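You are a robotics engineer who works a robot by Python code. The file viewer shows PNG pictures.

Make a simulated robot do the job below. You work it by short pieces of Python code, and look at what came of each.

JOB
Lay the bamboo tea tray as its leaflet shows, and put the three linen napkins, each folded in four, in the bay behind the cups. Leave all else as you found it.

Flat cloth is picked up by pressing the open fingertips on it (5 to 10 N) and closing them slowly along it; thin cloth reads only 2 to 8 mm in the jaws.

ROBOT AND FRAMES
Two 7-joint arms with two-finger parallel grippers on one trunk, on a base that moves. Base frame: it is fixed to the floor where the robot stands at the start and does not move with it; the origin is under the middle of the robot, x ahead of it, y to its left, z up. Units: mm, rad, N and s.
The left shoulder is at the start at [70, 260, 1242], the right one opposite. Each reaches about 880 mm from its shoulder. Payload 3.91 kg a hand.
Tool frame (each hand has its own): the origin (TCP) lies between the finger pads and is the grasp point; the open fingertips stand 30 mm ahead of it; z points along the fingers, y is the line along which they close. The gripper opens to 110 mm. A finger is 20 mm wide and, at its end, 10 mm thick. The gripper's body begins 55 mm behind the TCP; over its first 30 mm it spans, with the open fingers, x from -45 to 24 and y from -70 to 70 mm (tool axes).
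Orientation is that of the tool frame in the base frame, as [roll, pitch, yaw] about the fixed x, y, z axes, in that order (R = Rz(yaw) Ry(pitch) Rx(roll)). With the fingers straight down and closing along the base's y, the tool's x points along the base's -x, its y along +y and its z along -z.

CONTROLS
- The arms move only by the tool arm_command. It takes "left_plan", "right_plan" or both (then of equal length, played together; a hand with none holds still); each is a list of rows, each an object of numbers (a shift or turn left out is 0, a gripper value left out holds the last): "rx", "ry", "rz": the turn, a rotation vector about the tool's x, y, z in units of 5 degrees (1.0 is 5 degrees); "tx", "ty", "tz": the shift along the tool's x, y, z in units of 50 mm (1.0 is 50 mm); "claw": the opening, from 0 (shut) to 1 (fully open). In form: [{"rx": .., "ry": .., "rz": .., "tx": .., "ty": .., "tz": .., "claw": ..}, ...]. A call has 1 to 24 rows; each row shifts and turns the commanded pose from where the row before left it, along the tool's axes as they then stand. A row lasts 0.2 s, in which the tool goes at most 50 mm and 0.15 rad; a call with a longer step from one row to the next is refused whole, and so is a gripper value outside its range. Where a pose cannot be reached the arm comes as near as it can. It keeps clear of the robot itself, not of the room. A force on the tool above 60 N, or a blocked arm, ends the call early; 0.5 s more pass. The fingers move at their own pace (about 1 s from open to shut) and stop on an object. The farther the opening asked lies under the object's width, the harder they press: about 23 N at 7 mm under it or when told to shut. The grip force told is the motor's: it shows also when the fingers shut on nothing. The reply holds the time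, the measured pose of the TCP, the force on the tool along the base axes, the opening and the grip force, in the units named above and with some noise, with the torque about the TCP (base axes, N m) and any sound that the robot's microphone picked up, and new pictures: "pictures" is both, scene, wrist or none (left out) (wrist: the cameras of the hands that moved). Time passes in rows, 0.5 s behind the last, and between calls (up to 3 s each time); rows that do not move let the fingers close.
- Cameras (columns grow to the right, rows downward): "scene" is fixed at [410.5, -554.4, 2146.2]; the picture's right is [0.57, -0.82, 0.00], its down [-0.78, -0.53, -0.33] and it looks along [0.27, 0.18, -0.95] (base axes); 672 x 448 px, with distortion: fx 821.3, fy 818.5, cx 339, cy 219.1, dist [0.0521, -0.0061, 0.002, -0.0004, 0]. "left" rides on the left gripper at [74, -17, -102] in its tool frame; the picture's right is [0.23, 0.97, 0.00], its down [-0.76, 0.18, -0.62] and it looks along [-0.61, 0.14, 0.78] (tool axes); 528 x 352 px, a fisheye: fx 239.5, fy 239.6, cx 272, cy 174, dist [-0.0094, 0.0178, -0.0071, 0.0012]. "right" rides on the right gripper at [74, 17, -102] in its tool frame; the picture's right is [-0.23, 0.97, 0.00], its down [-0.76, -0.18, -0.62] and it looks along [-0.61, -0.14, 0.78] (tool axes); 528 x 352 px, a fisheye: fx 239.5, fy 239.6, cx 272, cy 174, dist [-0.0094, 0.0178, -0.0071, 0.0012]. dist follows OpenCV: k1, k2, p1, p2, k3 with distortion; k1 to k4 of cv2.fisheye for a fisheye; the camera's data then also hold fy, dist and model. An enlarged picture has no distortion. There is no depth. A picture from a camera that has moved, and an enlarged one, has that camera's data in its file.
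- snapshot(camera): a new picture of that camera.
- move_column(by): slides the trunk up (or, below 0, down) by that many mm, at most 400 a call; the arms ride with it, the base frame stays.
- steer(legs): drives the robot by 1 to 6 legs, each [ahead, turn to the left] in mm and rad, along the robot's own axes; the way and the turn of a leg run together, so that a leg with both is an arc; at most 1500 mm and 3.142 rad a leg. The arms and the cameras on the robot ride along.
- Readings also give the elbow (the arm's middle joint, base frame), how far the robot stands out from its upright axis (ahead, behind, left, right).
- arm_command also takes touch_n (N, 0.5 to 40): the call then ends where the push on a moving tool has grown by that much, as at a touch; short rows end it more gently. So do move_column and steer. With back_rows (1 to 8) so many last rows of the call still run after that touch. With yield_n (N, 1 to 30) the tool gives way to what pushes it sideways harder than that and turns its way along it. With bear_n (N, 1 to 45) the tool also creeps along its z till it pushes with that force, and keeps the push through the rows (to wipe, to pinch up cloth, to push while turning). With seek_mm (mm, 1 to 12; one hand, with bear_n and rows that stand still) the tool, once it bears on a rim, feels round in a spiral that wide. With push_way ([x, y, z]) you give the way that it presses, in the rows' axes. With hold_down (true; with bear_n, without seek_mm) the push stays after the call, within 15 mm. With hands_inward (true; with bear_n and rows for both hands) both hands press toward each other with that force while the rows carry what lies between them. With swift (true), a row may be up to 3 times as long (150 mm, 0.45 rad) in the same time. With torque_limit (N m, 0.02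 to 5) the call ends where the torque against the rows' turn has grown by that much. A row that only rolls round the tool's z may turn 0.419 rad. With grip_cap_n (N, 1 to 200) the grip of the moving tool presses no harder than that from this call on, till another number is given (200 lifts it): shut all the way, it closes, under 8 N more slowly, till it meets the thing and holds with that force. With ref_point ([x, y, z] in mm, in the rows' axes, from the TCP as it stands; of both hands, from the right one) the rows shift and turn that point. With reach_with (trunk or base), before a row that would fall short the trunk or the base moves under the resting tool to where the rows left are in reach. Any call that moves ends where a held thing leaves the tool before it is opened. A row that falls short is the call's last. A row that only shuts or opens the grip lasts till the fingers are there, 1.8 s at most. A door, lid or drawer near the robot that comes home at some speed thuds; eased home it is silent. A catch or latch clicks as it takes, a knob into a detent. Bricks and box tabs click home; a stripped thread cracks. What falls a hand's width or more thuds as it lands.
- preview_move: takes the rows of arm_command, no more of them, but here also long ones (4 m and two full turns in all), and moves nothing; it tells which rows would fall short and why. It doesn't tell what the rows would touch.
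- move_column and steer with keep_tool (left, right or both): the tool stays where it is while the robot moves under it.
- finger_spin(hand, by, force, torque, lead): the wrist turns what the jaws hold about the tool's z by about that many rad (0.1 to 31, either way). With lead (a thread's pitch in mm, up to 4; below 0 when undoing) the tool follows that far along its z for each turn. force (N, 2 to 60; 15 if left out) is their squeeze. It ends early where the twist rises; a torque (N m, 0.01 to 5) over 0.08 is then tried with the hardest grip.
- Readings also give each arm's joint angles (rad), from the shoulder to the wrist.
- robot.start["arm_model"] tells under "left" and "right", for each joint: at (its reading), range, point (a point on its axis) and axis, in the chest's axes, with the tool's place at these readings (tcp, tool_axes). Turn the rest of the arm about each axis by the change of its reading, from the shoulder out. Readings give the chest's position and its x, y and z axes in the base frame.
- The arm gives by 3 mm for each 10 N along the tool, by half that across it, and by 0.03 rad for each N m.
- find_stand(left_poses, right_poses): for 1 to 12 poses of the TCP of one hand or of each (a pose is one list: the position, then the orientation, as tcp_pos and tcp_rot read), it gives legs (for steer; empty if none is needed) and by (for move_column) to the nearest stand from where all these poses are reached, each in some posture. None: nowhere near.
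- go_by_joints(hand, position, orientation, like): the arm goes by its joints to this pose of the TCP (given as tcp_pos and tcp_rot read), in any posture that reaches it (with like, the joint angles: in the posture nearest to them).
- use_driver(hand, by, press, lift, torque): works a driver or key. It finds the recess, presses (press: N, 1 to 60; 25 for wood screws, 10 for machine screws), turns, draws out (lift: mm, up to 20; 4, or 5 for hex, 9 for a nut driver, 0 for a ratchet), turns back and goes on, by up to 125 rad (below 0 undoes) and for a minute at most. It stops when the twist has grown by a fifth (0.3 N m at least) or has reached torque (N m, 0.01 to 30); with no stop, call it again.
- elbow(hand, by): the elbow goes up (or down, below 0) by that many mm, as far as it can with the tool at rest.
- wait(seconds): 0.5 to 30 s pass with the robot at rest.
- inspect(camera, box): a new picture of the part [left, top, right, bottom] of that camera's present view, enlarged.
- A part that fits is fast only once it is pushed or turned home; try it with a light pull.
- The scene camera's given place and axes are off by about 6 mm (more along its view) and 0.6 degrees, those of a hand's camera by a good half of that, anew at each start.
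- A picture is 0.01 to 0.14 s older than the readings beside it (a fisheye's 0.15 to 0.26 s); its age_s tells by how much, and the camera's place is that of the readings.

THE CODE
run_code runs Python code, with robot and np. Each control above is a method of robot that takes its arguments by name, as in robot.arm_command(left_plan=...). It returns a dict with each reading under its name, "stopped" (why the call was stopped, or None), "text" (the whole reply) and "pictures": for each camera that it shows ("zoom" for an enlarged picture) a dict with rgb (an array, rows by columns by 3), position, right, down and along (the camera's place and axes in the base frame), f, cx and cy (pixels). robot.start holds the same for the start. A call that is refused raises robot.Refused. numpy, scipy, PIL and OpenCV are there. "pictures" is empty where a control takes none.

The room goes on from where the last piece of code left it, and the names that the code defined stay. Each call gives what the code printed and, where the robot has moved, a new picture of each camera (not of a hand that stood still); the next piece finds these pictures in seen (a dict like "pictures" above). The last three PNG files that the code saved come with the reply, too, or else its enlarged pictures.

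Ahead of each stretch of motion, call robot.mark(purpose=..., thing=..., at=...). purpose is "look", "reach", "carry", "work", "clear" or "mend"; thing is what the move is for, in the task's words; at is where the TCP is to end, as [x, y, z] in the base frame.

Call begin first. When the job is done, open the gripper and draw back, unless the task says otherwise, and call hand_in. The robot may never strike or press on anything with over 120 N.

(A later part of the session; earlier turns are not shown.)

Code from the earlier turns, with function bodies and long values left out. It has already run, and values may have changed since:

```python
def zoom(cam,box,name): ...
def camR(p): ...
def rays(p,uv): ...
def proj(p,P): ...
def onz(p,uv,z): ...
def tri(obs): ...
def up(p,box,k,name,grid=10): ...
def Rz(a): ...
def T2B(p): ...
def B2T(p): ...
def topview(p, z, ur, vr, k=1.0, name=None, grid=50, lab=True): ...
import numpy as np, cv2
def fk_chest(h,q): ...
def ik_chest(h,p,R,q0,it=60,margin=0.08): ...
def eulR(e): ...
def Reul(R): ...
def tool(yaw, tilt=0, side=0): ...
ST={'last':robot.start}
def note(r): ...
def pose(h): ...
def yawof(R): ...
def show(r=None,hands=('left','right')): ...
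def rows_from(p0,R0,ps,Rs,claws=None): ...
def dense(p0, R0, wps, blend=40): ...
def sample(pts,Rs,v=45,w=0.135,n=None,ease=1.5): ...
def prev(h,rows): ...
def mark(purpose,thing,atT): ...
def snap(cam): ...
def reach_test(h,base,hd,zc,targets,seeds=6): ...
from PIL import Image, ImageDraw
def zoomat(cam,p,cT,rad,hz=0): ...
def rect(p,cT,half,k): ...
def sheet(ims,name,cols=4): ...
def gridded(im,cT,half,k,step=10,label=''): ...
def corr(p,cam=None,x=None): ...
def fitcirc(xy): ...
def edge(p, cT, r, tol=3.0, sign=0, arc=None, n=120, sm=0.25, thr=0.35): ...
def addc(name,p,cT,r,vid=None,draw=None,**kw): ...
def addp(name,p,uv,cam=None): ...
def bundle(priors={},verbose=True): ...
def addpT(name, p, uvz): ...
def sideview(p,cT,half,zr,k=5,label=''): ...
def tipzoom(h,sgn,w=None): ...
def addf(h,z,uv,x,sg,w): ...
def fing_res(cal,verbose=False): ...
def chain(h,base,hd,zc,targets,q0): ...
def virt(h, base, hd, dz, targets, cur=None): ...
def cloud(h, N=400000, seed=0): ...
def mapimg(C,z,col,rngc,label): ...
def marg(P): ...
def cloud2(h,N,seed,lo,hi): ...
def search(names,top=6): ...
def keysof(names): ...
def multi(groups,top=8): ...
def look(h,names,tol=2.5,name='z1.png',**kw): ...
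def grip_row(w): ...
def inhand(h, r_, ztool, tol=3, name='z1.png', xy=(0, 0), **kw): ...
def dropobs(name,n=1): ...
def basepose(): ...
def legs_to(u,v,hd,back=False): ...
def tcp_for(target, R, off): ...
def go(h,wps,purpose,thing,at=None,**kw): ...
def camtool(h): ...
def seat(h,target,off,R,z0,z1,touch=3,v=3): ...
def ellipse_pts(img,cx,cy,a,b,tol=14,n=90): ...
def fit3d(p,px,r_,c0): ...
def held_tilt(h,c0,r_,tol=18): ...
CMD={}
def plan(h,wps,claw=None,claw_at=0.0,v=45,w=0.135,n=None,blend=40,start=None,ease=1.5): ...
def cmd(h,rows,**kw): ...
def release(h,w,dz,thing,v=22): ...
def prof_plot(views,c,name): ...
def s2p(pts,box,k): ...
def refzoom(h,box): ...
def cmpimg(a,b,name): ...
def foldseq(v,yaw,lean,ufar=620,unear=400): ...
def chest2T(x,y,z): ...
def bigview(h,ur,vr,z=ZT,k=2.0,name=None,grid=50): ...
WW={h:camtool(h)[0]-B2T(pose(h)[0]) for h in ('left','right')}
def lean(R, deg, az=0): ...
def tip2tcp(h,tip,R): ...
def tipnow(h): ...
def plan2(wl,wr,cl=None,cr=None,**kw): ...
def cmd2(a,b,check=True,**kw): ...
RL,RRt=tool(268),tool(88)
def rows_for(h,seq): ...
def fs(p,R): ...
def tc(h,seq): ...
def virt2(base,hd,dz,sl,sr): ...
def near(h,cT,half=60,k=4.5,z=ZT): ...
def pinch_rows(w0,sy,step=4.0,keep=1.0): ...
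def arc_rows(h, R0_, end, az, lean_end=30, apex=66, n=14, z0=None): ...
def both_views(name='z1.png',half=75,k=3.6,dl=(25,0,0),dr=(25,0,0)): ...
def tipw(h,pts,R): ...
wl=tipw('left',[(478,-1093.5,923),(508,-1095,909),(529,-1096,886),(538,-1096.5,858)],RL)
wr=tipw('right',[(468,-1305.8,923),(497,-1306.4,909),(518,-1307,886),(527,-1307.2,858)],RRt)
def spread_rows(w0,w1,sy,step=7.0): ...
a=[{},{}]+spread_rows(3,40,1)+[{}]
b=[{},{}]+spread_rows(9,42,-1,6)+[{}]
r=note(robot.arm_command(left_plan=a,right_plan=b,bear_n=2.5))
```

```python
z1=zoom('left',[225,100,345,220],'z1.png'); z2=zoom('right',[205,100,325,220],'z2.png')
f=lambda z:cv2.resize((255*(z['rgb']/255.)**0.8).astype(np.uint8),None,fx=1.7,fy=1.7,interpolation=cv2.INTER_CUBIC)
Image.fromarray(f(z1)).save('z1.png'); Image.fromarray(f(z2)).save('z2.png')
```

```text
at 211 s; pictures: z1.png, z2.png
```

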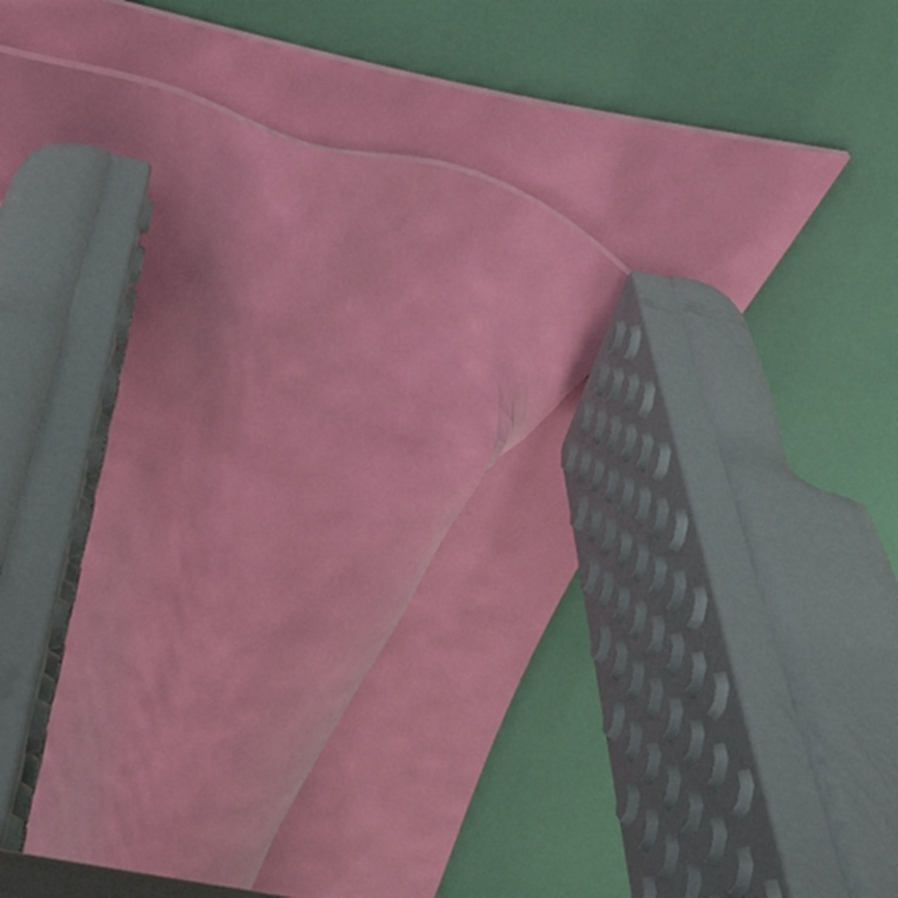

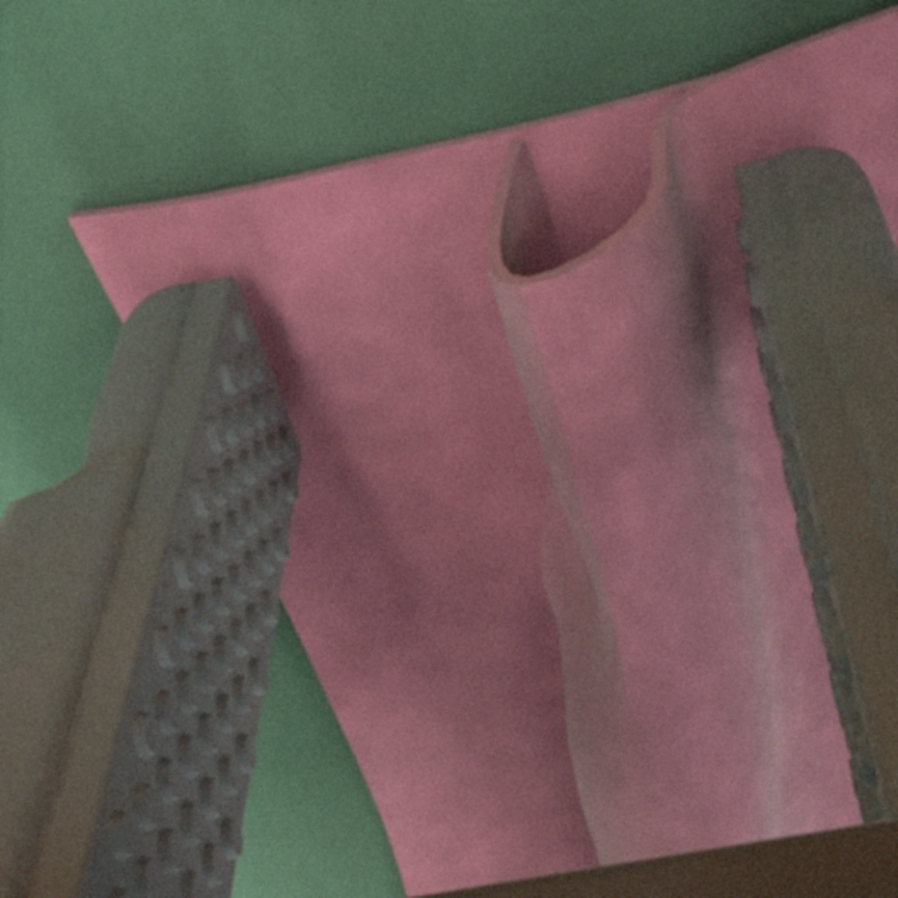

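```python
tl,tr=tipnow('left'),tipnow('right')
R2=tool(178)
mark('reach','pink napkin: middle of the strip',(515,-1202,885))
wl=tipw('left',[(tl[0],tl[1],900),(525,-1170,945,tool(205)),(515,-1202,925,R2)],RL)
wr=tipw('right',[(tr[0],tr[1],905),(520,-1440,960)],RRt)
a=plan('left',wl,claw=48,claw_at=0.3,v=30,blend=25,n=16); b=plan('right',wr,v=30,blend=25,n=10)+[{}]*6
r=cmd2(a+[{}],b+[{}])
zz,_=bigview('left',(420,620),(-1360,-1040),k=3.4,name='z1.png',grid=20)
zz2,_=bigview('right',(420,620),(-1360,-1040),k=3.4,name='z2.png',grid=20)
```

```text
t 214.7 stopped: None
left T [  514.2 -1202.3   955.3] yaw 177.9 z [-0.004, 0.002, -1.0] F [ 0.3 -0.1 -0.2] M [0.02 0.02 0.01] w 47.7 g 0.1 q [ 1.74  0.04 -2.25  1.6  -0.89  0.15 -0.22] elb [  419. -1037.  1361.]
right T [  520.2 -1441.1   988.7] yaw 88.1 z [-0.002, 0.002, -1.0] F [0.6 0.4 0.3] M [-0.04  0.09  0.  ] w 42.5 g 0.1 q [ 1.71  0.38 -2.04  1.88 -1.13  0.    1.67] elb [  503. -1653.  1355.]
  | left joints allow a turn about the tool's z of: [2.967, -3.316]
  | right joints allow a turn about the tool's z of: [1.396, -4.712]
at 215 s; pictures: scene, right, left, z1.png, z2.png
```

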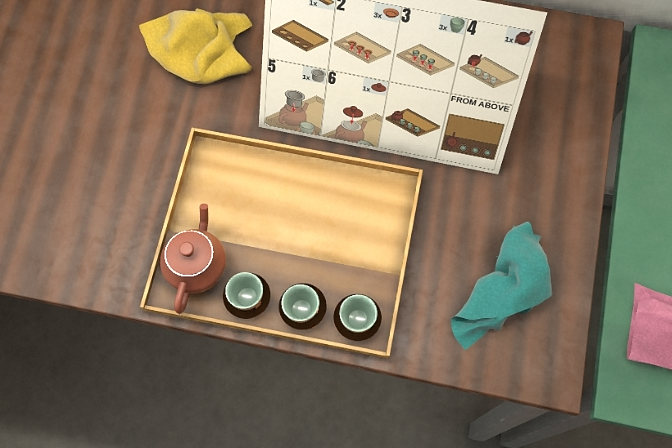

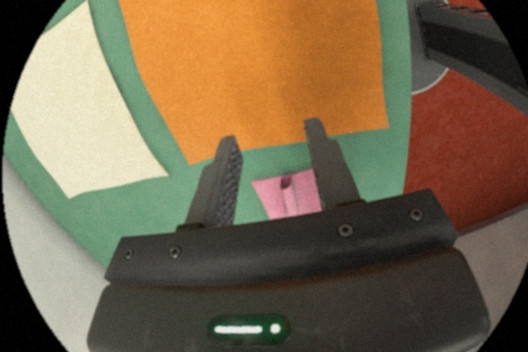

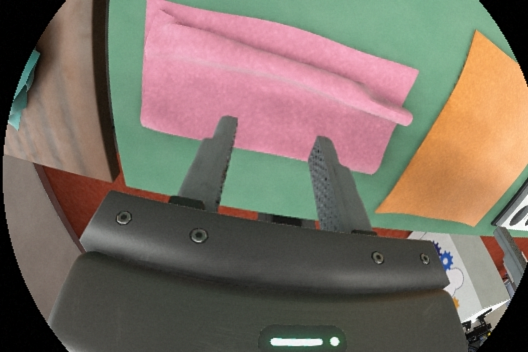

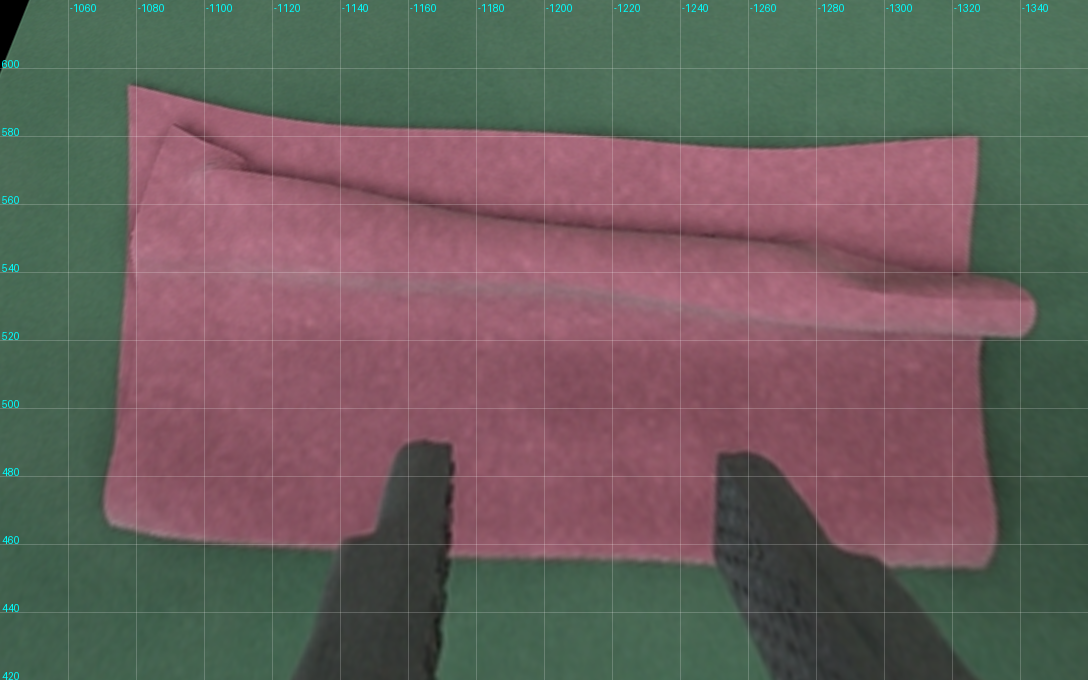

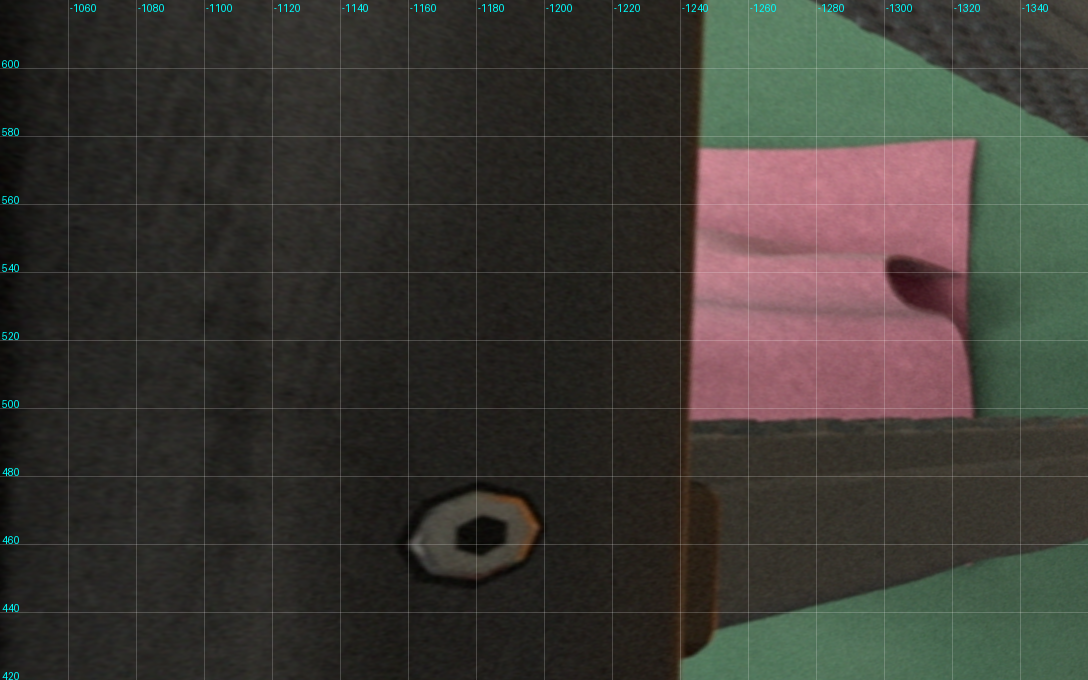

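```python
pc_=np.array([515,-1202,858])
r=go('left',[(tip2tcp('left',pc_,R2),R2)],None,None,v=20,ease=2)
mark('work','pink napkin: pinch the middle',(515,-1202,884))
r=note(robot.arm_command(left_plan=[{}]*3,bear_n=8)); show(r,['left']); print(tipnow('left'))
a=pinch_rows(48,0)
r=note(robot.arm_command(left_plan=a,bear_n=8)); show(r,['left']); print(tipnow('left'))
z1=zoom('left',[130,0,430,220],'z1.png'); Image.fromarray(f(z1)).save('z1.png')
```

```text
rows 6
t 216.3 stopped: None
left T [  515.1 -1201.3   887.4] yaw 178.0 z [-0.004, 0.002, -1.0] F [ 0.3 -0.1 -0.1] M [0.02 0.04 0.  ] w 47.7 g 0.0 q [ 1.55  0.04 -2.2   1.45 -0.95  0.05 -0.33] elb [  421. -1034.  1290.]
  | left joints allow a turn about the tool's z of: [2.793, -3.491]
t 217.2 stopped: None
left T [  514.3 -1200.7   882.2] yaw 178.0 z [-0.002, 0.002, -1.0] F [0.1 0.5 8.2] M [-0.02  0.02 -0.01] w 47.7 g 0.0 q [ 1.54  0.04 -2.2   1.44 -0.94  0.04 -0.34] elb [  420. -1035.  1285.]
  | left joints allow a turn about the tool's z of: [2.793, -3.491]
[  515.28 -1201.12   852.35]
t 222.2 stopped: None
left T [  514.5 -1201.1   882.2] yaw 178.0 z [0.004, 0.0, -1.0] F [-0.2  0.4  7.6] M [0.02 0.06 0.  ] w 9.0 g 22.4 q [ 1.54  0.04 -2.2   1.45 -0.94  0.04 -0.34] elb [  420. -1034.  1285.]
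  | left joints allow a turn about the tool's z of: [2.793, -3.491]
[  515.61 -1201.56   852.35]
at 222 s; pictures: scene, left, z1.png
```

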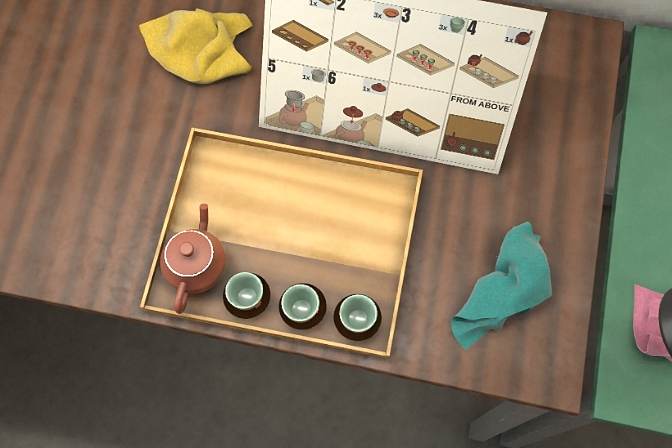

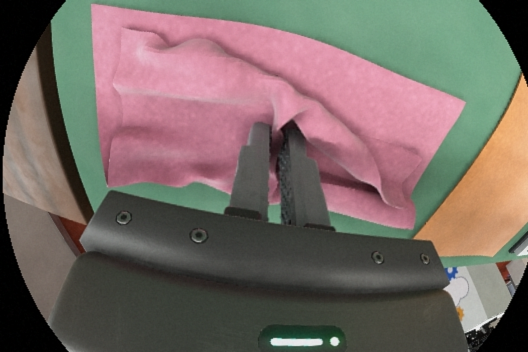

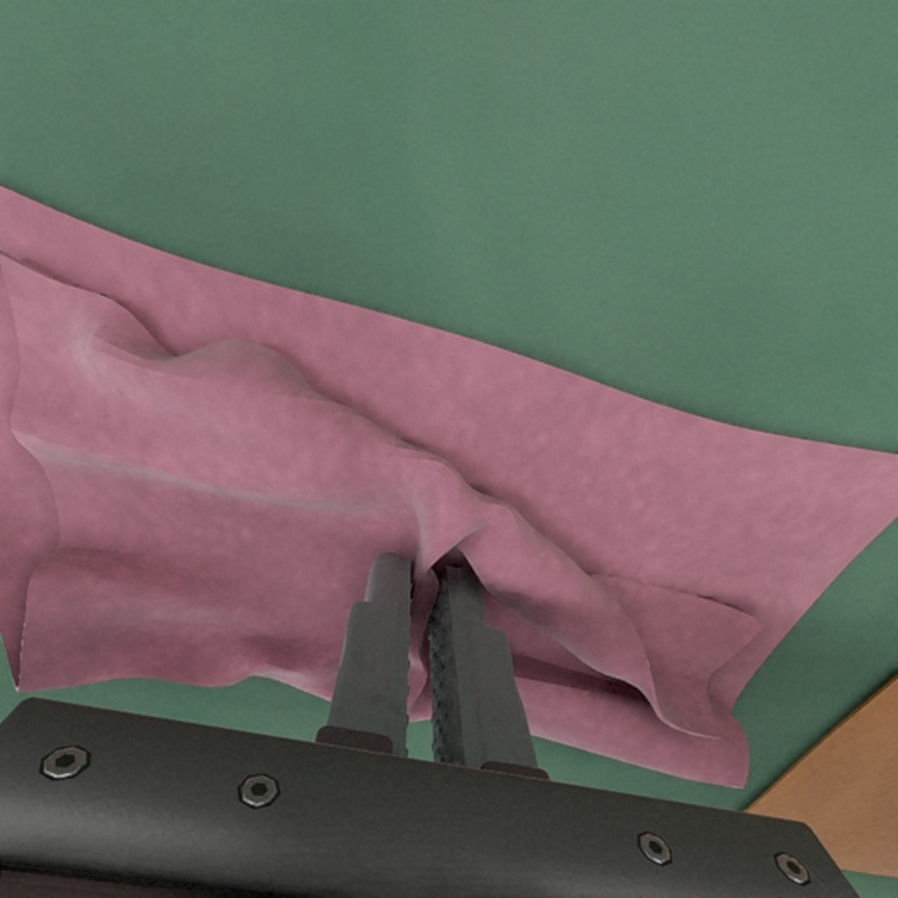

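```python
mark('mend','pink napkin: spread the top layer',(515,-1202,884))
rows=[dict(claw=float(w/110)) for w in (15,21,27,33,39,45,49)]+[{}]
r=note(robot.arm_command(left_plan=rows)); show(r,['left'])
z1=zoom('left',[80,0,480,240],'z1.png'); Image.fromarray(f(z1)).save('z1.png')
zz,_=bigview('left',(420,620),(-1360,-1040),k=3.4,name='z2.png',grid=20)
```

```text
t 225.2 stopped: None
left T [  514.9 -1201.4   882.4] yaw 178.0 z [0.002, 0.0, -1.0] F [0.3 0.2 2.7] M [ 0.    0.03 -0.01] w 48.8 g 0.0 q [ 1.54  0.04 -2.2   1.45 -0.94  0.04 -0.34] elb [  420. -1034.  1285.]
  | left joints allow a turn about the tool's z of: [2.793, -3.491]
at 225 s; pictures: scene, left, z1.png, z2.png
```

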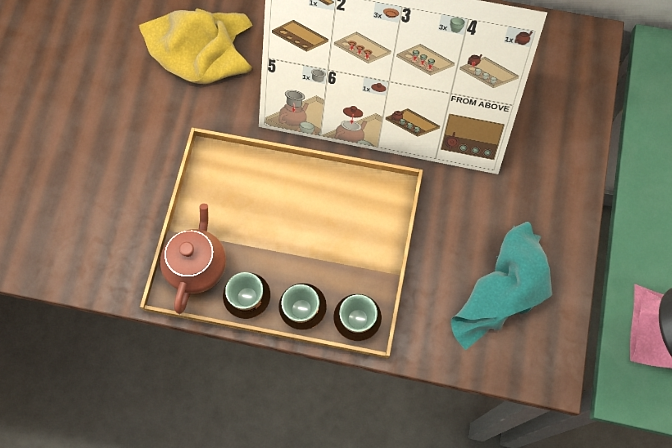

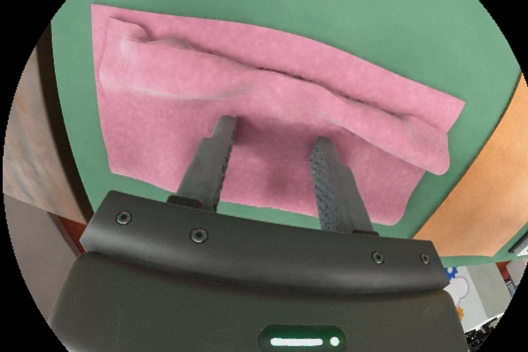

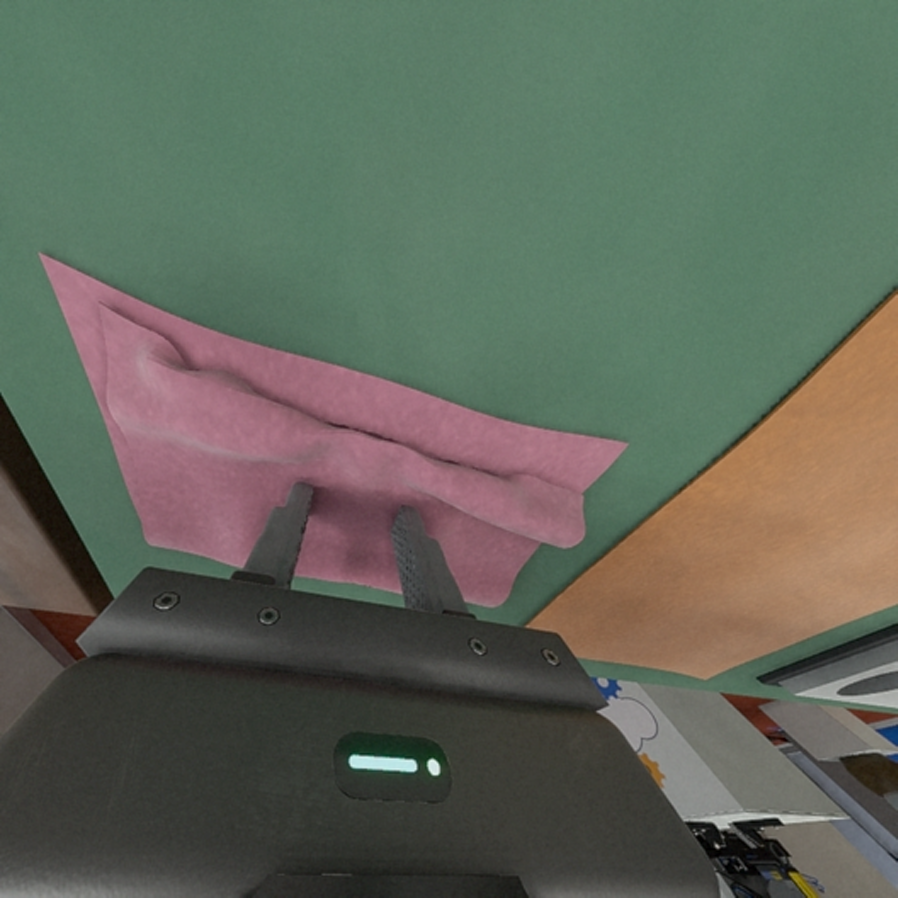

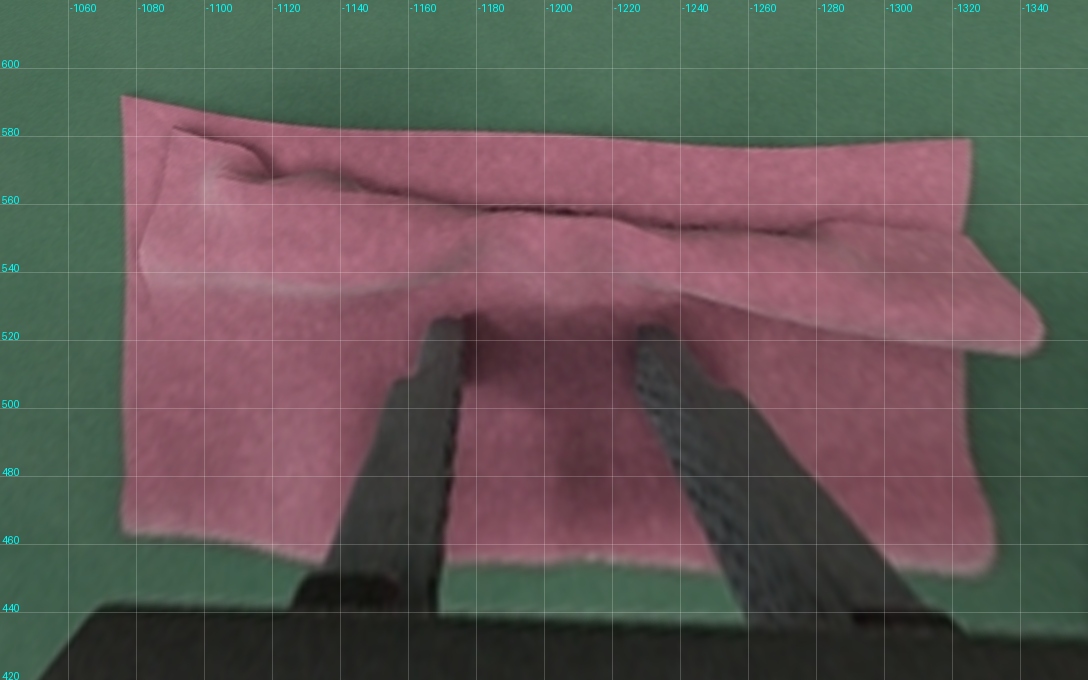

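```python
tl=tipnow('left'); pe=np.array([514,-1087.5,857])
r=go('left',tipw('left',[(tl[0],tl[1],890),(514,-1110,892),(pe[0],pe[1],875),pe],R2),'reach','pink napkin: left end of the strip',claw=34,claw_at=0.3,v=25,blend=15,ease=2.5)
zz,i1=near('left',pe,50,9); Image.fromarray(i1).save('z1.png'); print(tipnow('left'))
```

```text
rows 10
t 227.6 stopped: None
left T [  512.3 -1086.2   883.2] yaw 177.9 z [0.004, 0.0, -1.0] F [ 0.1 -0.2  0.1] M [0.01 0.02 0.  ] w 34.2 g 0.1 q [ 1.54  0.31 -2.2   1.52 -0.93 -0.   -0.54] elb [ 394. -939. 1289.]
  | left joints allow a turn about the tool's z of: [2.618, -3.665]
[  513.38 -1086.62   853.35]
at 228 s; pictures: scene, left, z1.png
```

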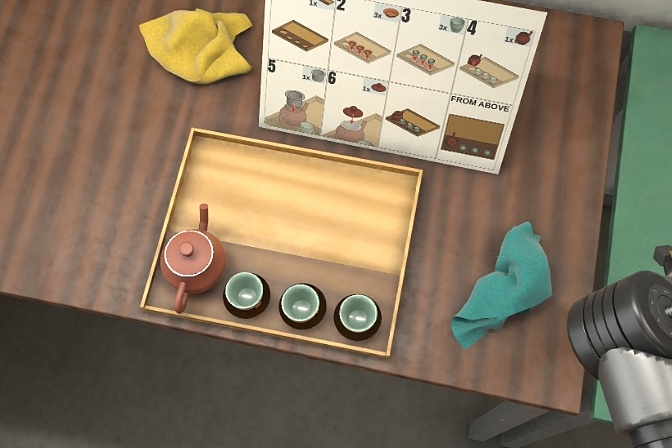

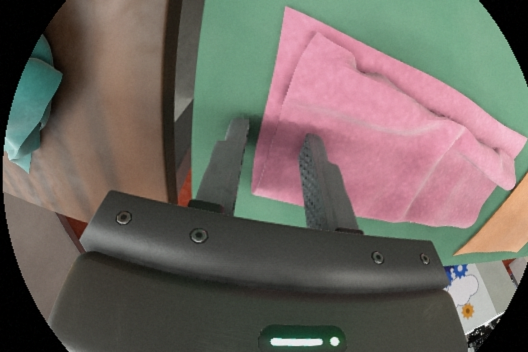

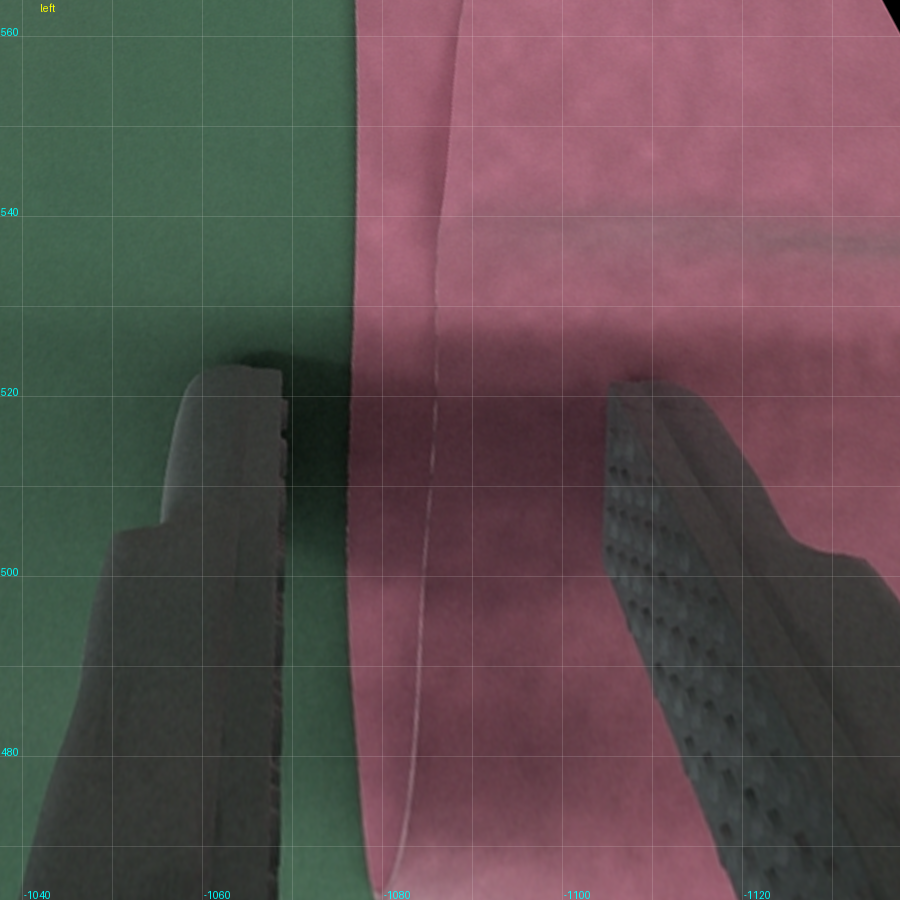

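```python
mark('work','pink napkin: pinch the end',(514,-1102,882))
r=note(robot.arm_command(left_plan=[{}]*2,bear_n=8)); show(r,['left']); print(tipnow('left'))
r=note(robot.arm_command(left_plan=pinch_rows(34,1),bear_n=8)); show(r,['left']); print(tipnow('left'))
z1=zoom('left',[200,20,350,200],'z1.png'); Image.fromarray(f(z1)).save('z1.png')
zz,i1=near('left',tipnow('left')+[15,0,0],70,6); Image.fromarray(i1).save('z2.png')
```

```text
t 228.3 stopped: None
left T [  511.9 -1086.5   882.2] yaw 177.9 z [0.005, -0.002, -1.0] F [-0.5  1.2  8.8] M [-0.11  0.04 -0.02] w 33.9 g 0.1 q [ 1.54  0.31 -2.2   1.52 -0.93 -0.   -0.55] elb [ 394. -939. 1287.]
  | left joints allow a turn about the tool's z of: [2.618, -3.665]
[  513.06 -1086.97   852.35]
t 235.2 stopped: None
left T [  511.  -1100.4   883.4] yaw 178.2 z [0.005, 0.003, -1.0] F [0.1 3.5 8.6] M [0.07 0.03 0.  ] w 6.2 g 10.1 q [ 1.53  0.28 -2.18  1.52 -0.95 -0.01 -0.51] elb [ 397. -948. 1286.]
  | left joints allow a turn about the tool's z of: [2.618, -3.665]
[  512.14 -1100.79   853.55]
at 235 s; pictures: scene, left, z1.png, z2.png
```

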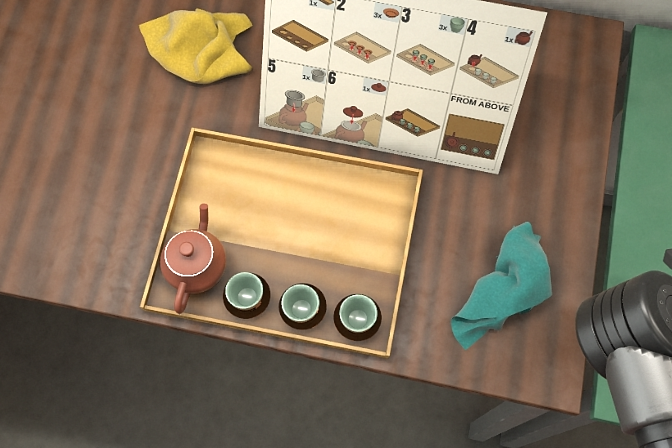

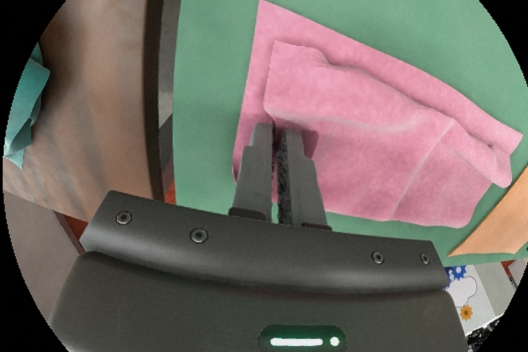

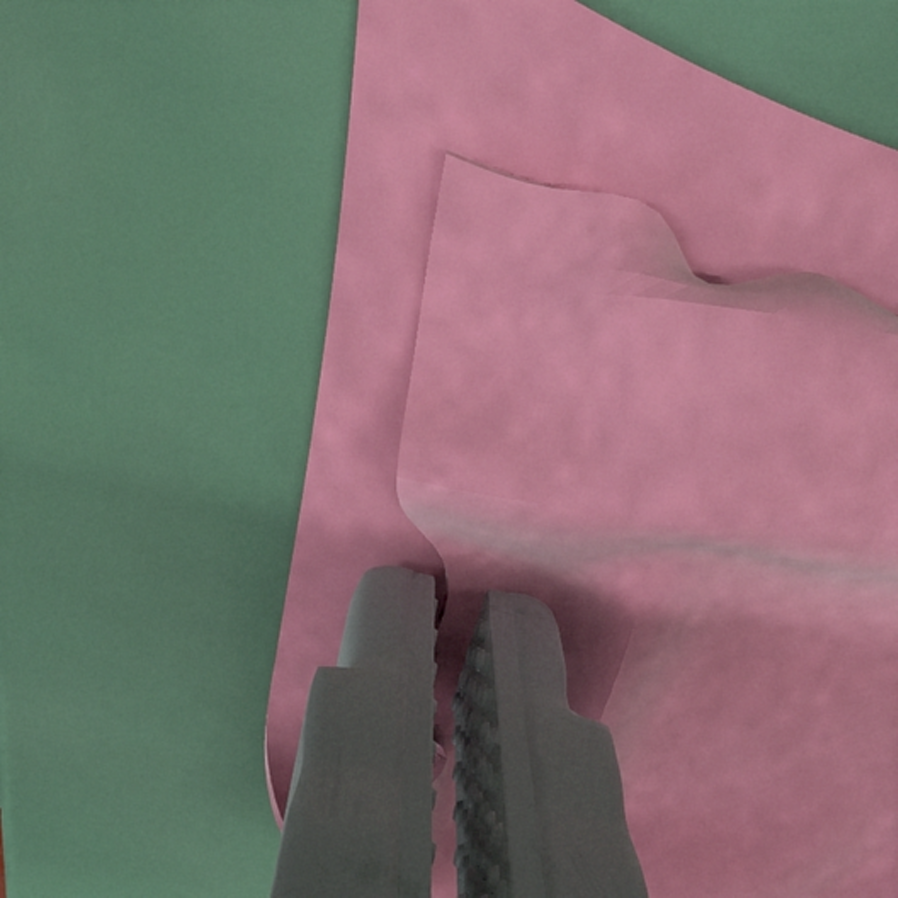

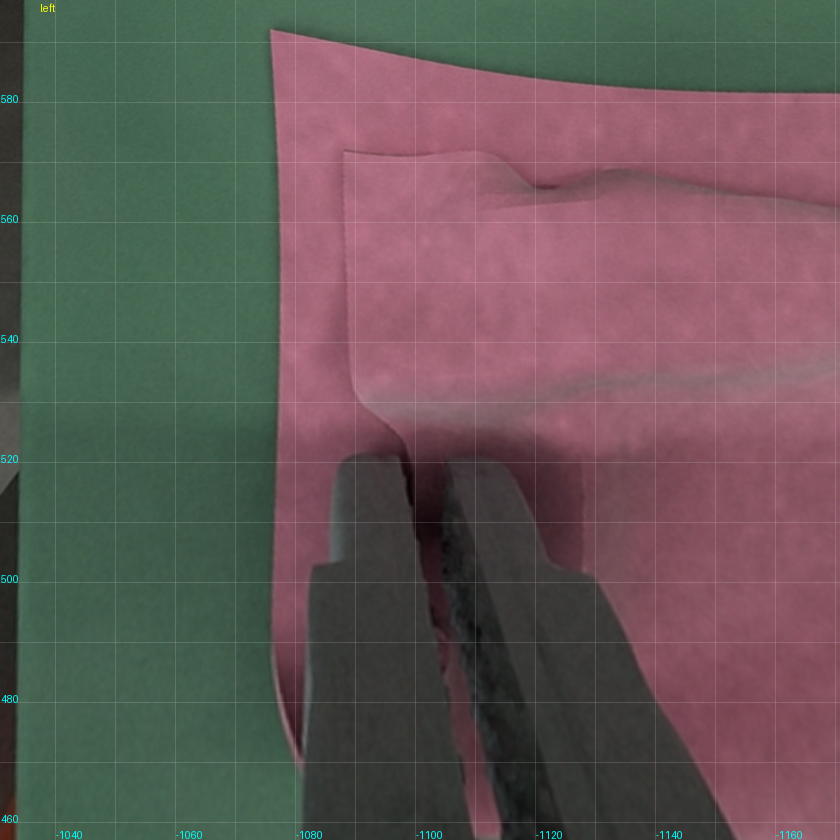

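```python
def seqs(near_h,ln,lf,vm=-1202,un=471,uf=564,yaw=178):
    Rn=lean(tool(yaw),ln,yaw-180); Rf=lean(tool(yaw),-lf,yaw-180); c=np.array([(un+uf)/2,vm,0]); out={}
    far_h='right' if near_h=='left' else 'left'; sg=-1 if near_h=='left' else 1
    for h,R,u in ((near_h,Rn,un),(far_h,Rf,uf)):
        p=np.array([u,vm,0.]); s=[(p+[0,(90 if h=='left' else -90),930],R),(p+[0,0,885],R),(p+[0,0,854],R),(p+[0,0,1000],R)]
        for a in (45,90):
            Q=Rz(np.radians(sg*a)); s.append((c+Q@(p-c)+[0,0,1010],Q@R))
        out[h]=s
    return out
for nh in ('left','right'):
    for ln,lf in ((20,12),(25,5),(15,15),(28,12)):
        s=seqs(nh,ln,lf); t=robot.preview_move(left_plan=rows_for('left',s['left']),right_plan=rows_for('right',s['right']))['text']
        print(nh,ln,lf,t[:330])
```

```text
left 20 12 right hand would fall short: row 2, 3, 4 (row 2: joint 2, 3 at its end (1 is at the shoulder); short by 12.0 mm and 0.0 rad; another posture of the arm reaches the last pose; with reach_with the robot looks for a place from which the rows are in reach)
left 25 5 right hand would fall short: row 3 (row 3: joint 2 at its end (1 is at the shoulder); short by 23.0 mm and 0.0 rad; another posture of the arm reaches the last pose; with reach_with the robot looks for a place from which the rows are in reach)
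left 15 15 right hand would fall short: row 2, 3, 4 (row 2: joint 2, 3 at its end (1 is at the shoulder); short by 21.0 mm and 0.0 rad; another posture of the arm reaches the last pose; with reach_with the robot looks for a place from which the rows are in reach)
left 28 12 right hand would fall short: row 2, 3, 4 (row 2: joint 2, 3 at its end (1 is at the shoulder); short by 12.0 mm and 0.0 rad; another posture of the arm reaches the last pose; with reach_with the robot looks for a place from which the rows are in reach)
right 20 12 every row is in reach
right 25 5 every row is in reach
right 15 15 left hand would fall short: row 3 (row 3: the arm would meet the other arm; short by 4.0 mm and 0.0 rad; another posture of the arm reaches the last pose; with reach_with the robot looks for a place from which the rows are in reach)
right 28 12 every row is in reach
at 235 s; pictures: scene
```

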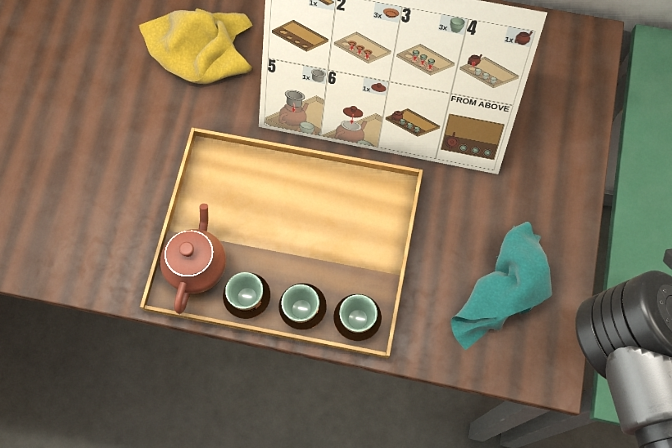

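```python
print(CMD)
print(pose('left'),pose('right'))
print(WW)
```

```text
{'left': array([[ 0.93,  0.36,  0.  ],
       [ 0.36, -0.93,  0.  ],
       [ 0.  ,  0.  , -1.  ]]), 'right': array([[ 0.36, -0.93,  0.  ],
       [-0.93, -0.36, -0.  ],
       [ 0.  ,  0.  , -1.  ]])}
(array([ 906. , -807. ,  883.4]), array([[ 0.93,  0.37,  0.  ],
       [ 0.37, -0.93,  0.01],
       [ 0.  , -0.  , -1.  ]])) (array([ 1049. , -1116.1,   989.2]), array([[ 0.37, -0.93, -0.  ],
       [-0.93, -0.37,  0.  ],
       [-0.  ,  0.  , -1.  ]]))
{'left': array([ 1.  , -0.45,  0.15]), 'right': array([0.08, 0.81, 1.  ])}
at 235 s; pictures: none, as the robot has not moved
```

```python
sc=dict(snap('scene'),cam='scene')
Image.fromarray(sc['rgb']).resize((1344,896),Image.BICUBIC).save('a.png')
l=dict(snap('left'),cam='left'); rr=dict(snap('right'),cam='right')
Image.fromarray(np.hstack([f(l),f(rr)])).save('b.png')
zz,im=bigview('right',(380,720),(-1420,-1020),k=2.2,name='c.png')
print(ST['last']['text'])
```

```text
time: 235.2
left_tcp_pos: [906.0, -807.0, 883.4]
left_tcp_rot: [-3.138, -0.005, 0.377]
left_force: [-1.3, 3.2, 8.6]
left_mean force: [-1.28, 3.25, 8.54]
left_moment: [0.05, 0.05, 0.0]
left_grip_width: 6.2
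left_grip_force: 10.1
left_joint angles: [1.534, 0.279, -2.183, 1.524, -0.949, -0.014, -0.511]
left_elbow: [741.0, -712.0, 1286.0]
right_tcp_pos: [1049.0, -1116.1, 989.2]
right_tcp_rot: [3.14, 0.002, -1.196]
right_force: [-0.1, 0.6, 0.1]
right_mean force: [-0.04, 0.25, 0.1]
right_moment: [-0.08, 0.0, 0.0]
right_grip_width: 42.5
right_grip_force: 0.0
right_joint angles: [1.712, 0.375, -2.042, 1.881, -1.131, 0.003, 1.672]
right_elbow: [1118.0, -1317.0, 1355.0]
left joints allow a turn about the tool's z of: [2.618, -3.665]
trunk travel left (down, up): [-825.0, 115.0]
robot x, y, heading: [558.5, -1235.2, 0.57]
stands out: [630.0, 280.0, 420.0, 440.0]
chest position: [553.9, -1236.1, 1317.5]
chest axes: [[0.8417, 0.5399, 0.0006], [-0.5399, 0.8417, -0.0002], [-0.0006, -0.0001, 1.0]]
at 235 s; pictures: a.png, b.png, c.png
```

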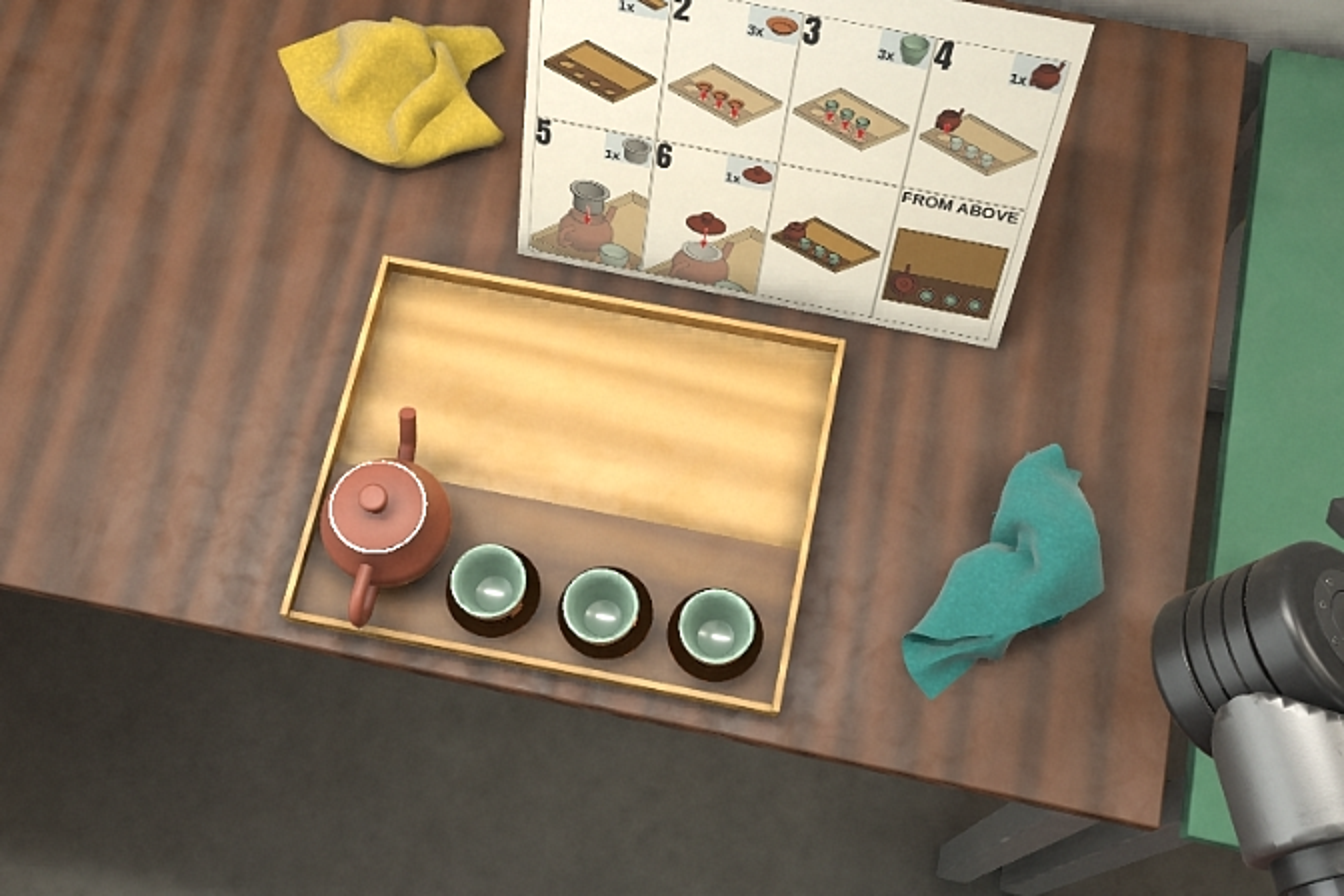

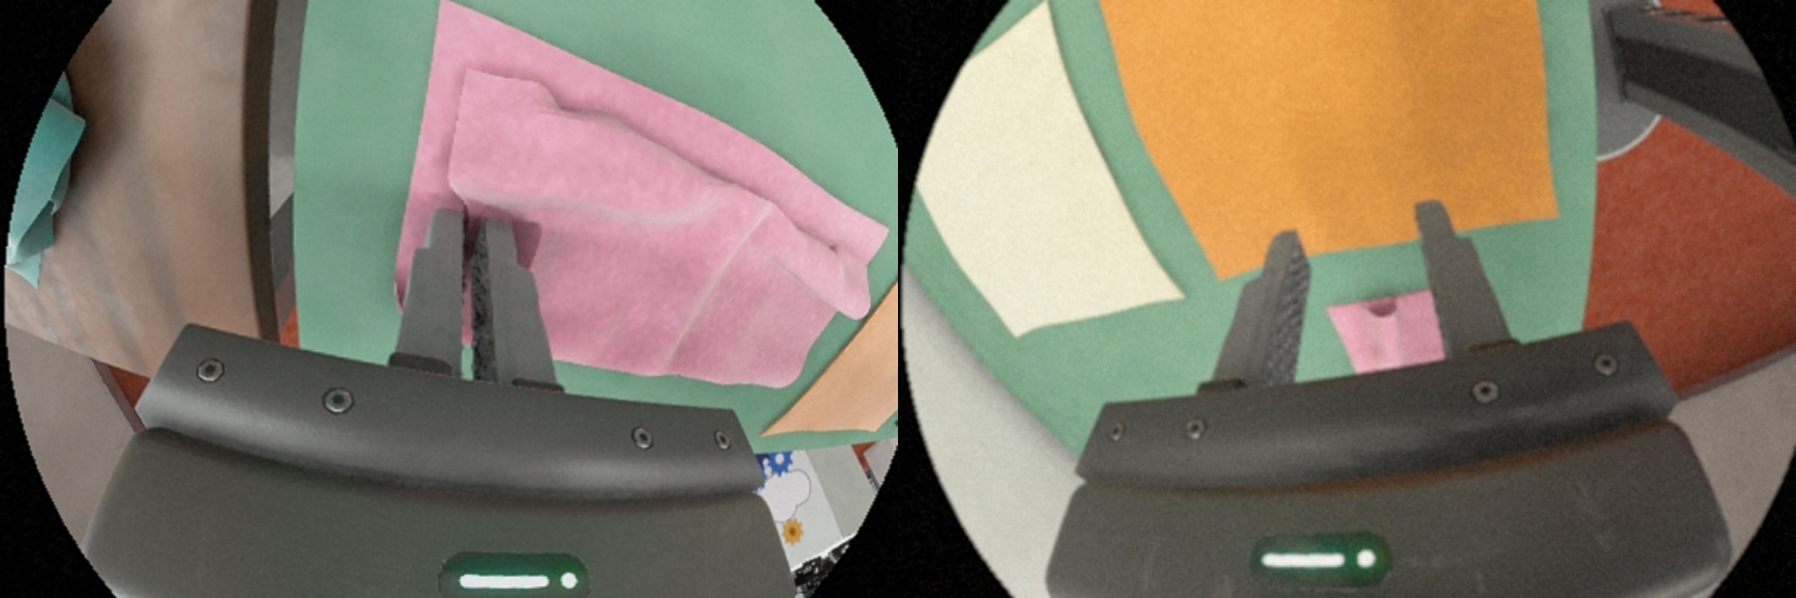

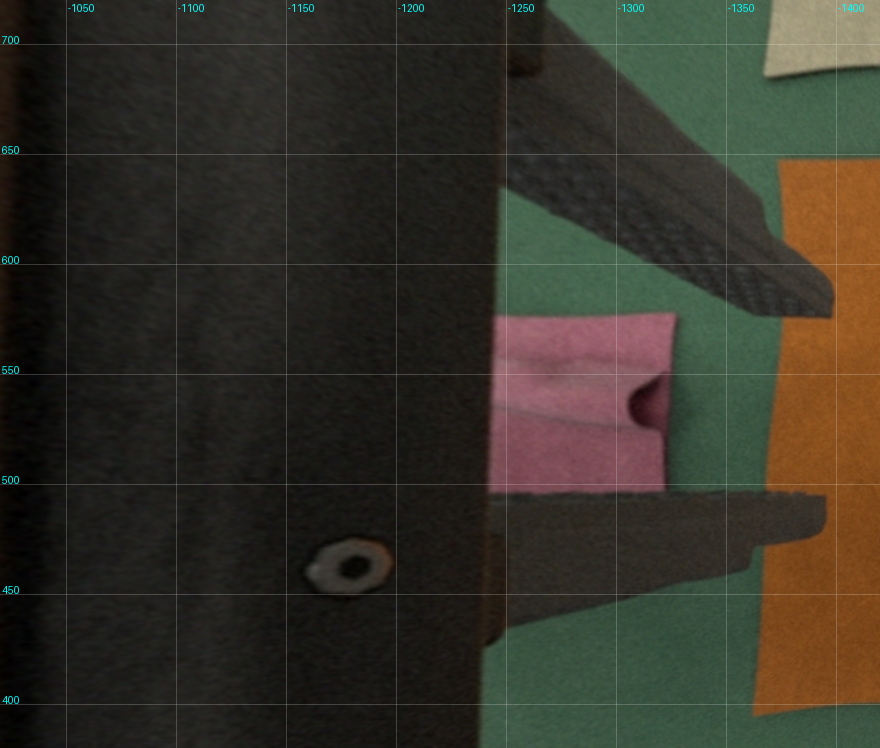

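```python
z=robot.inspect(camera='left',box=[215,0,528,235])['pictures']['zoom']
Image.fromarray(f(z)).save('a.png'); print(z['rgb'].shape)
zz,im=bigview('left',(420,640),(-1360,-1050),z=854,k=3.2,name='b.png',grid=20)
```

```text
(528, 528, 3)
at 235 s; pictures: a.png, b.png
```

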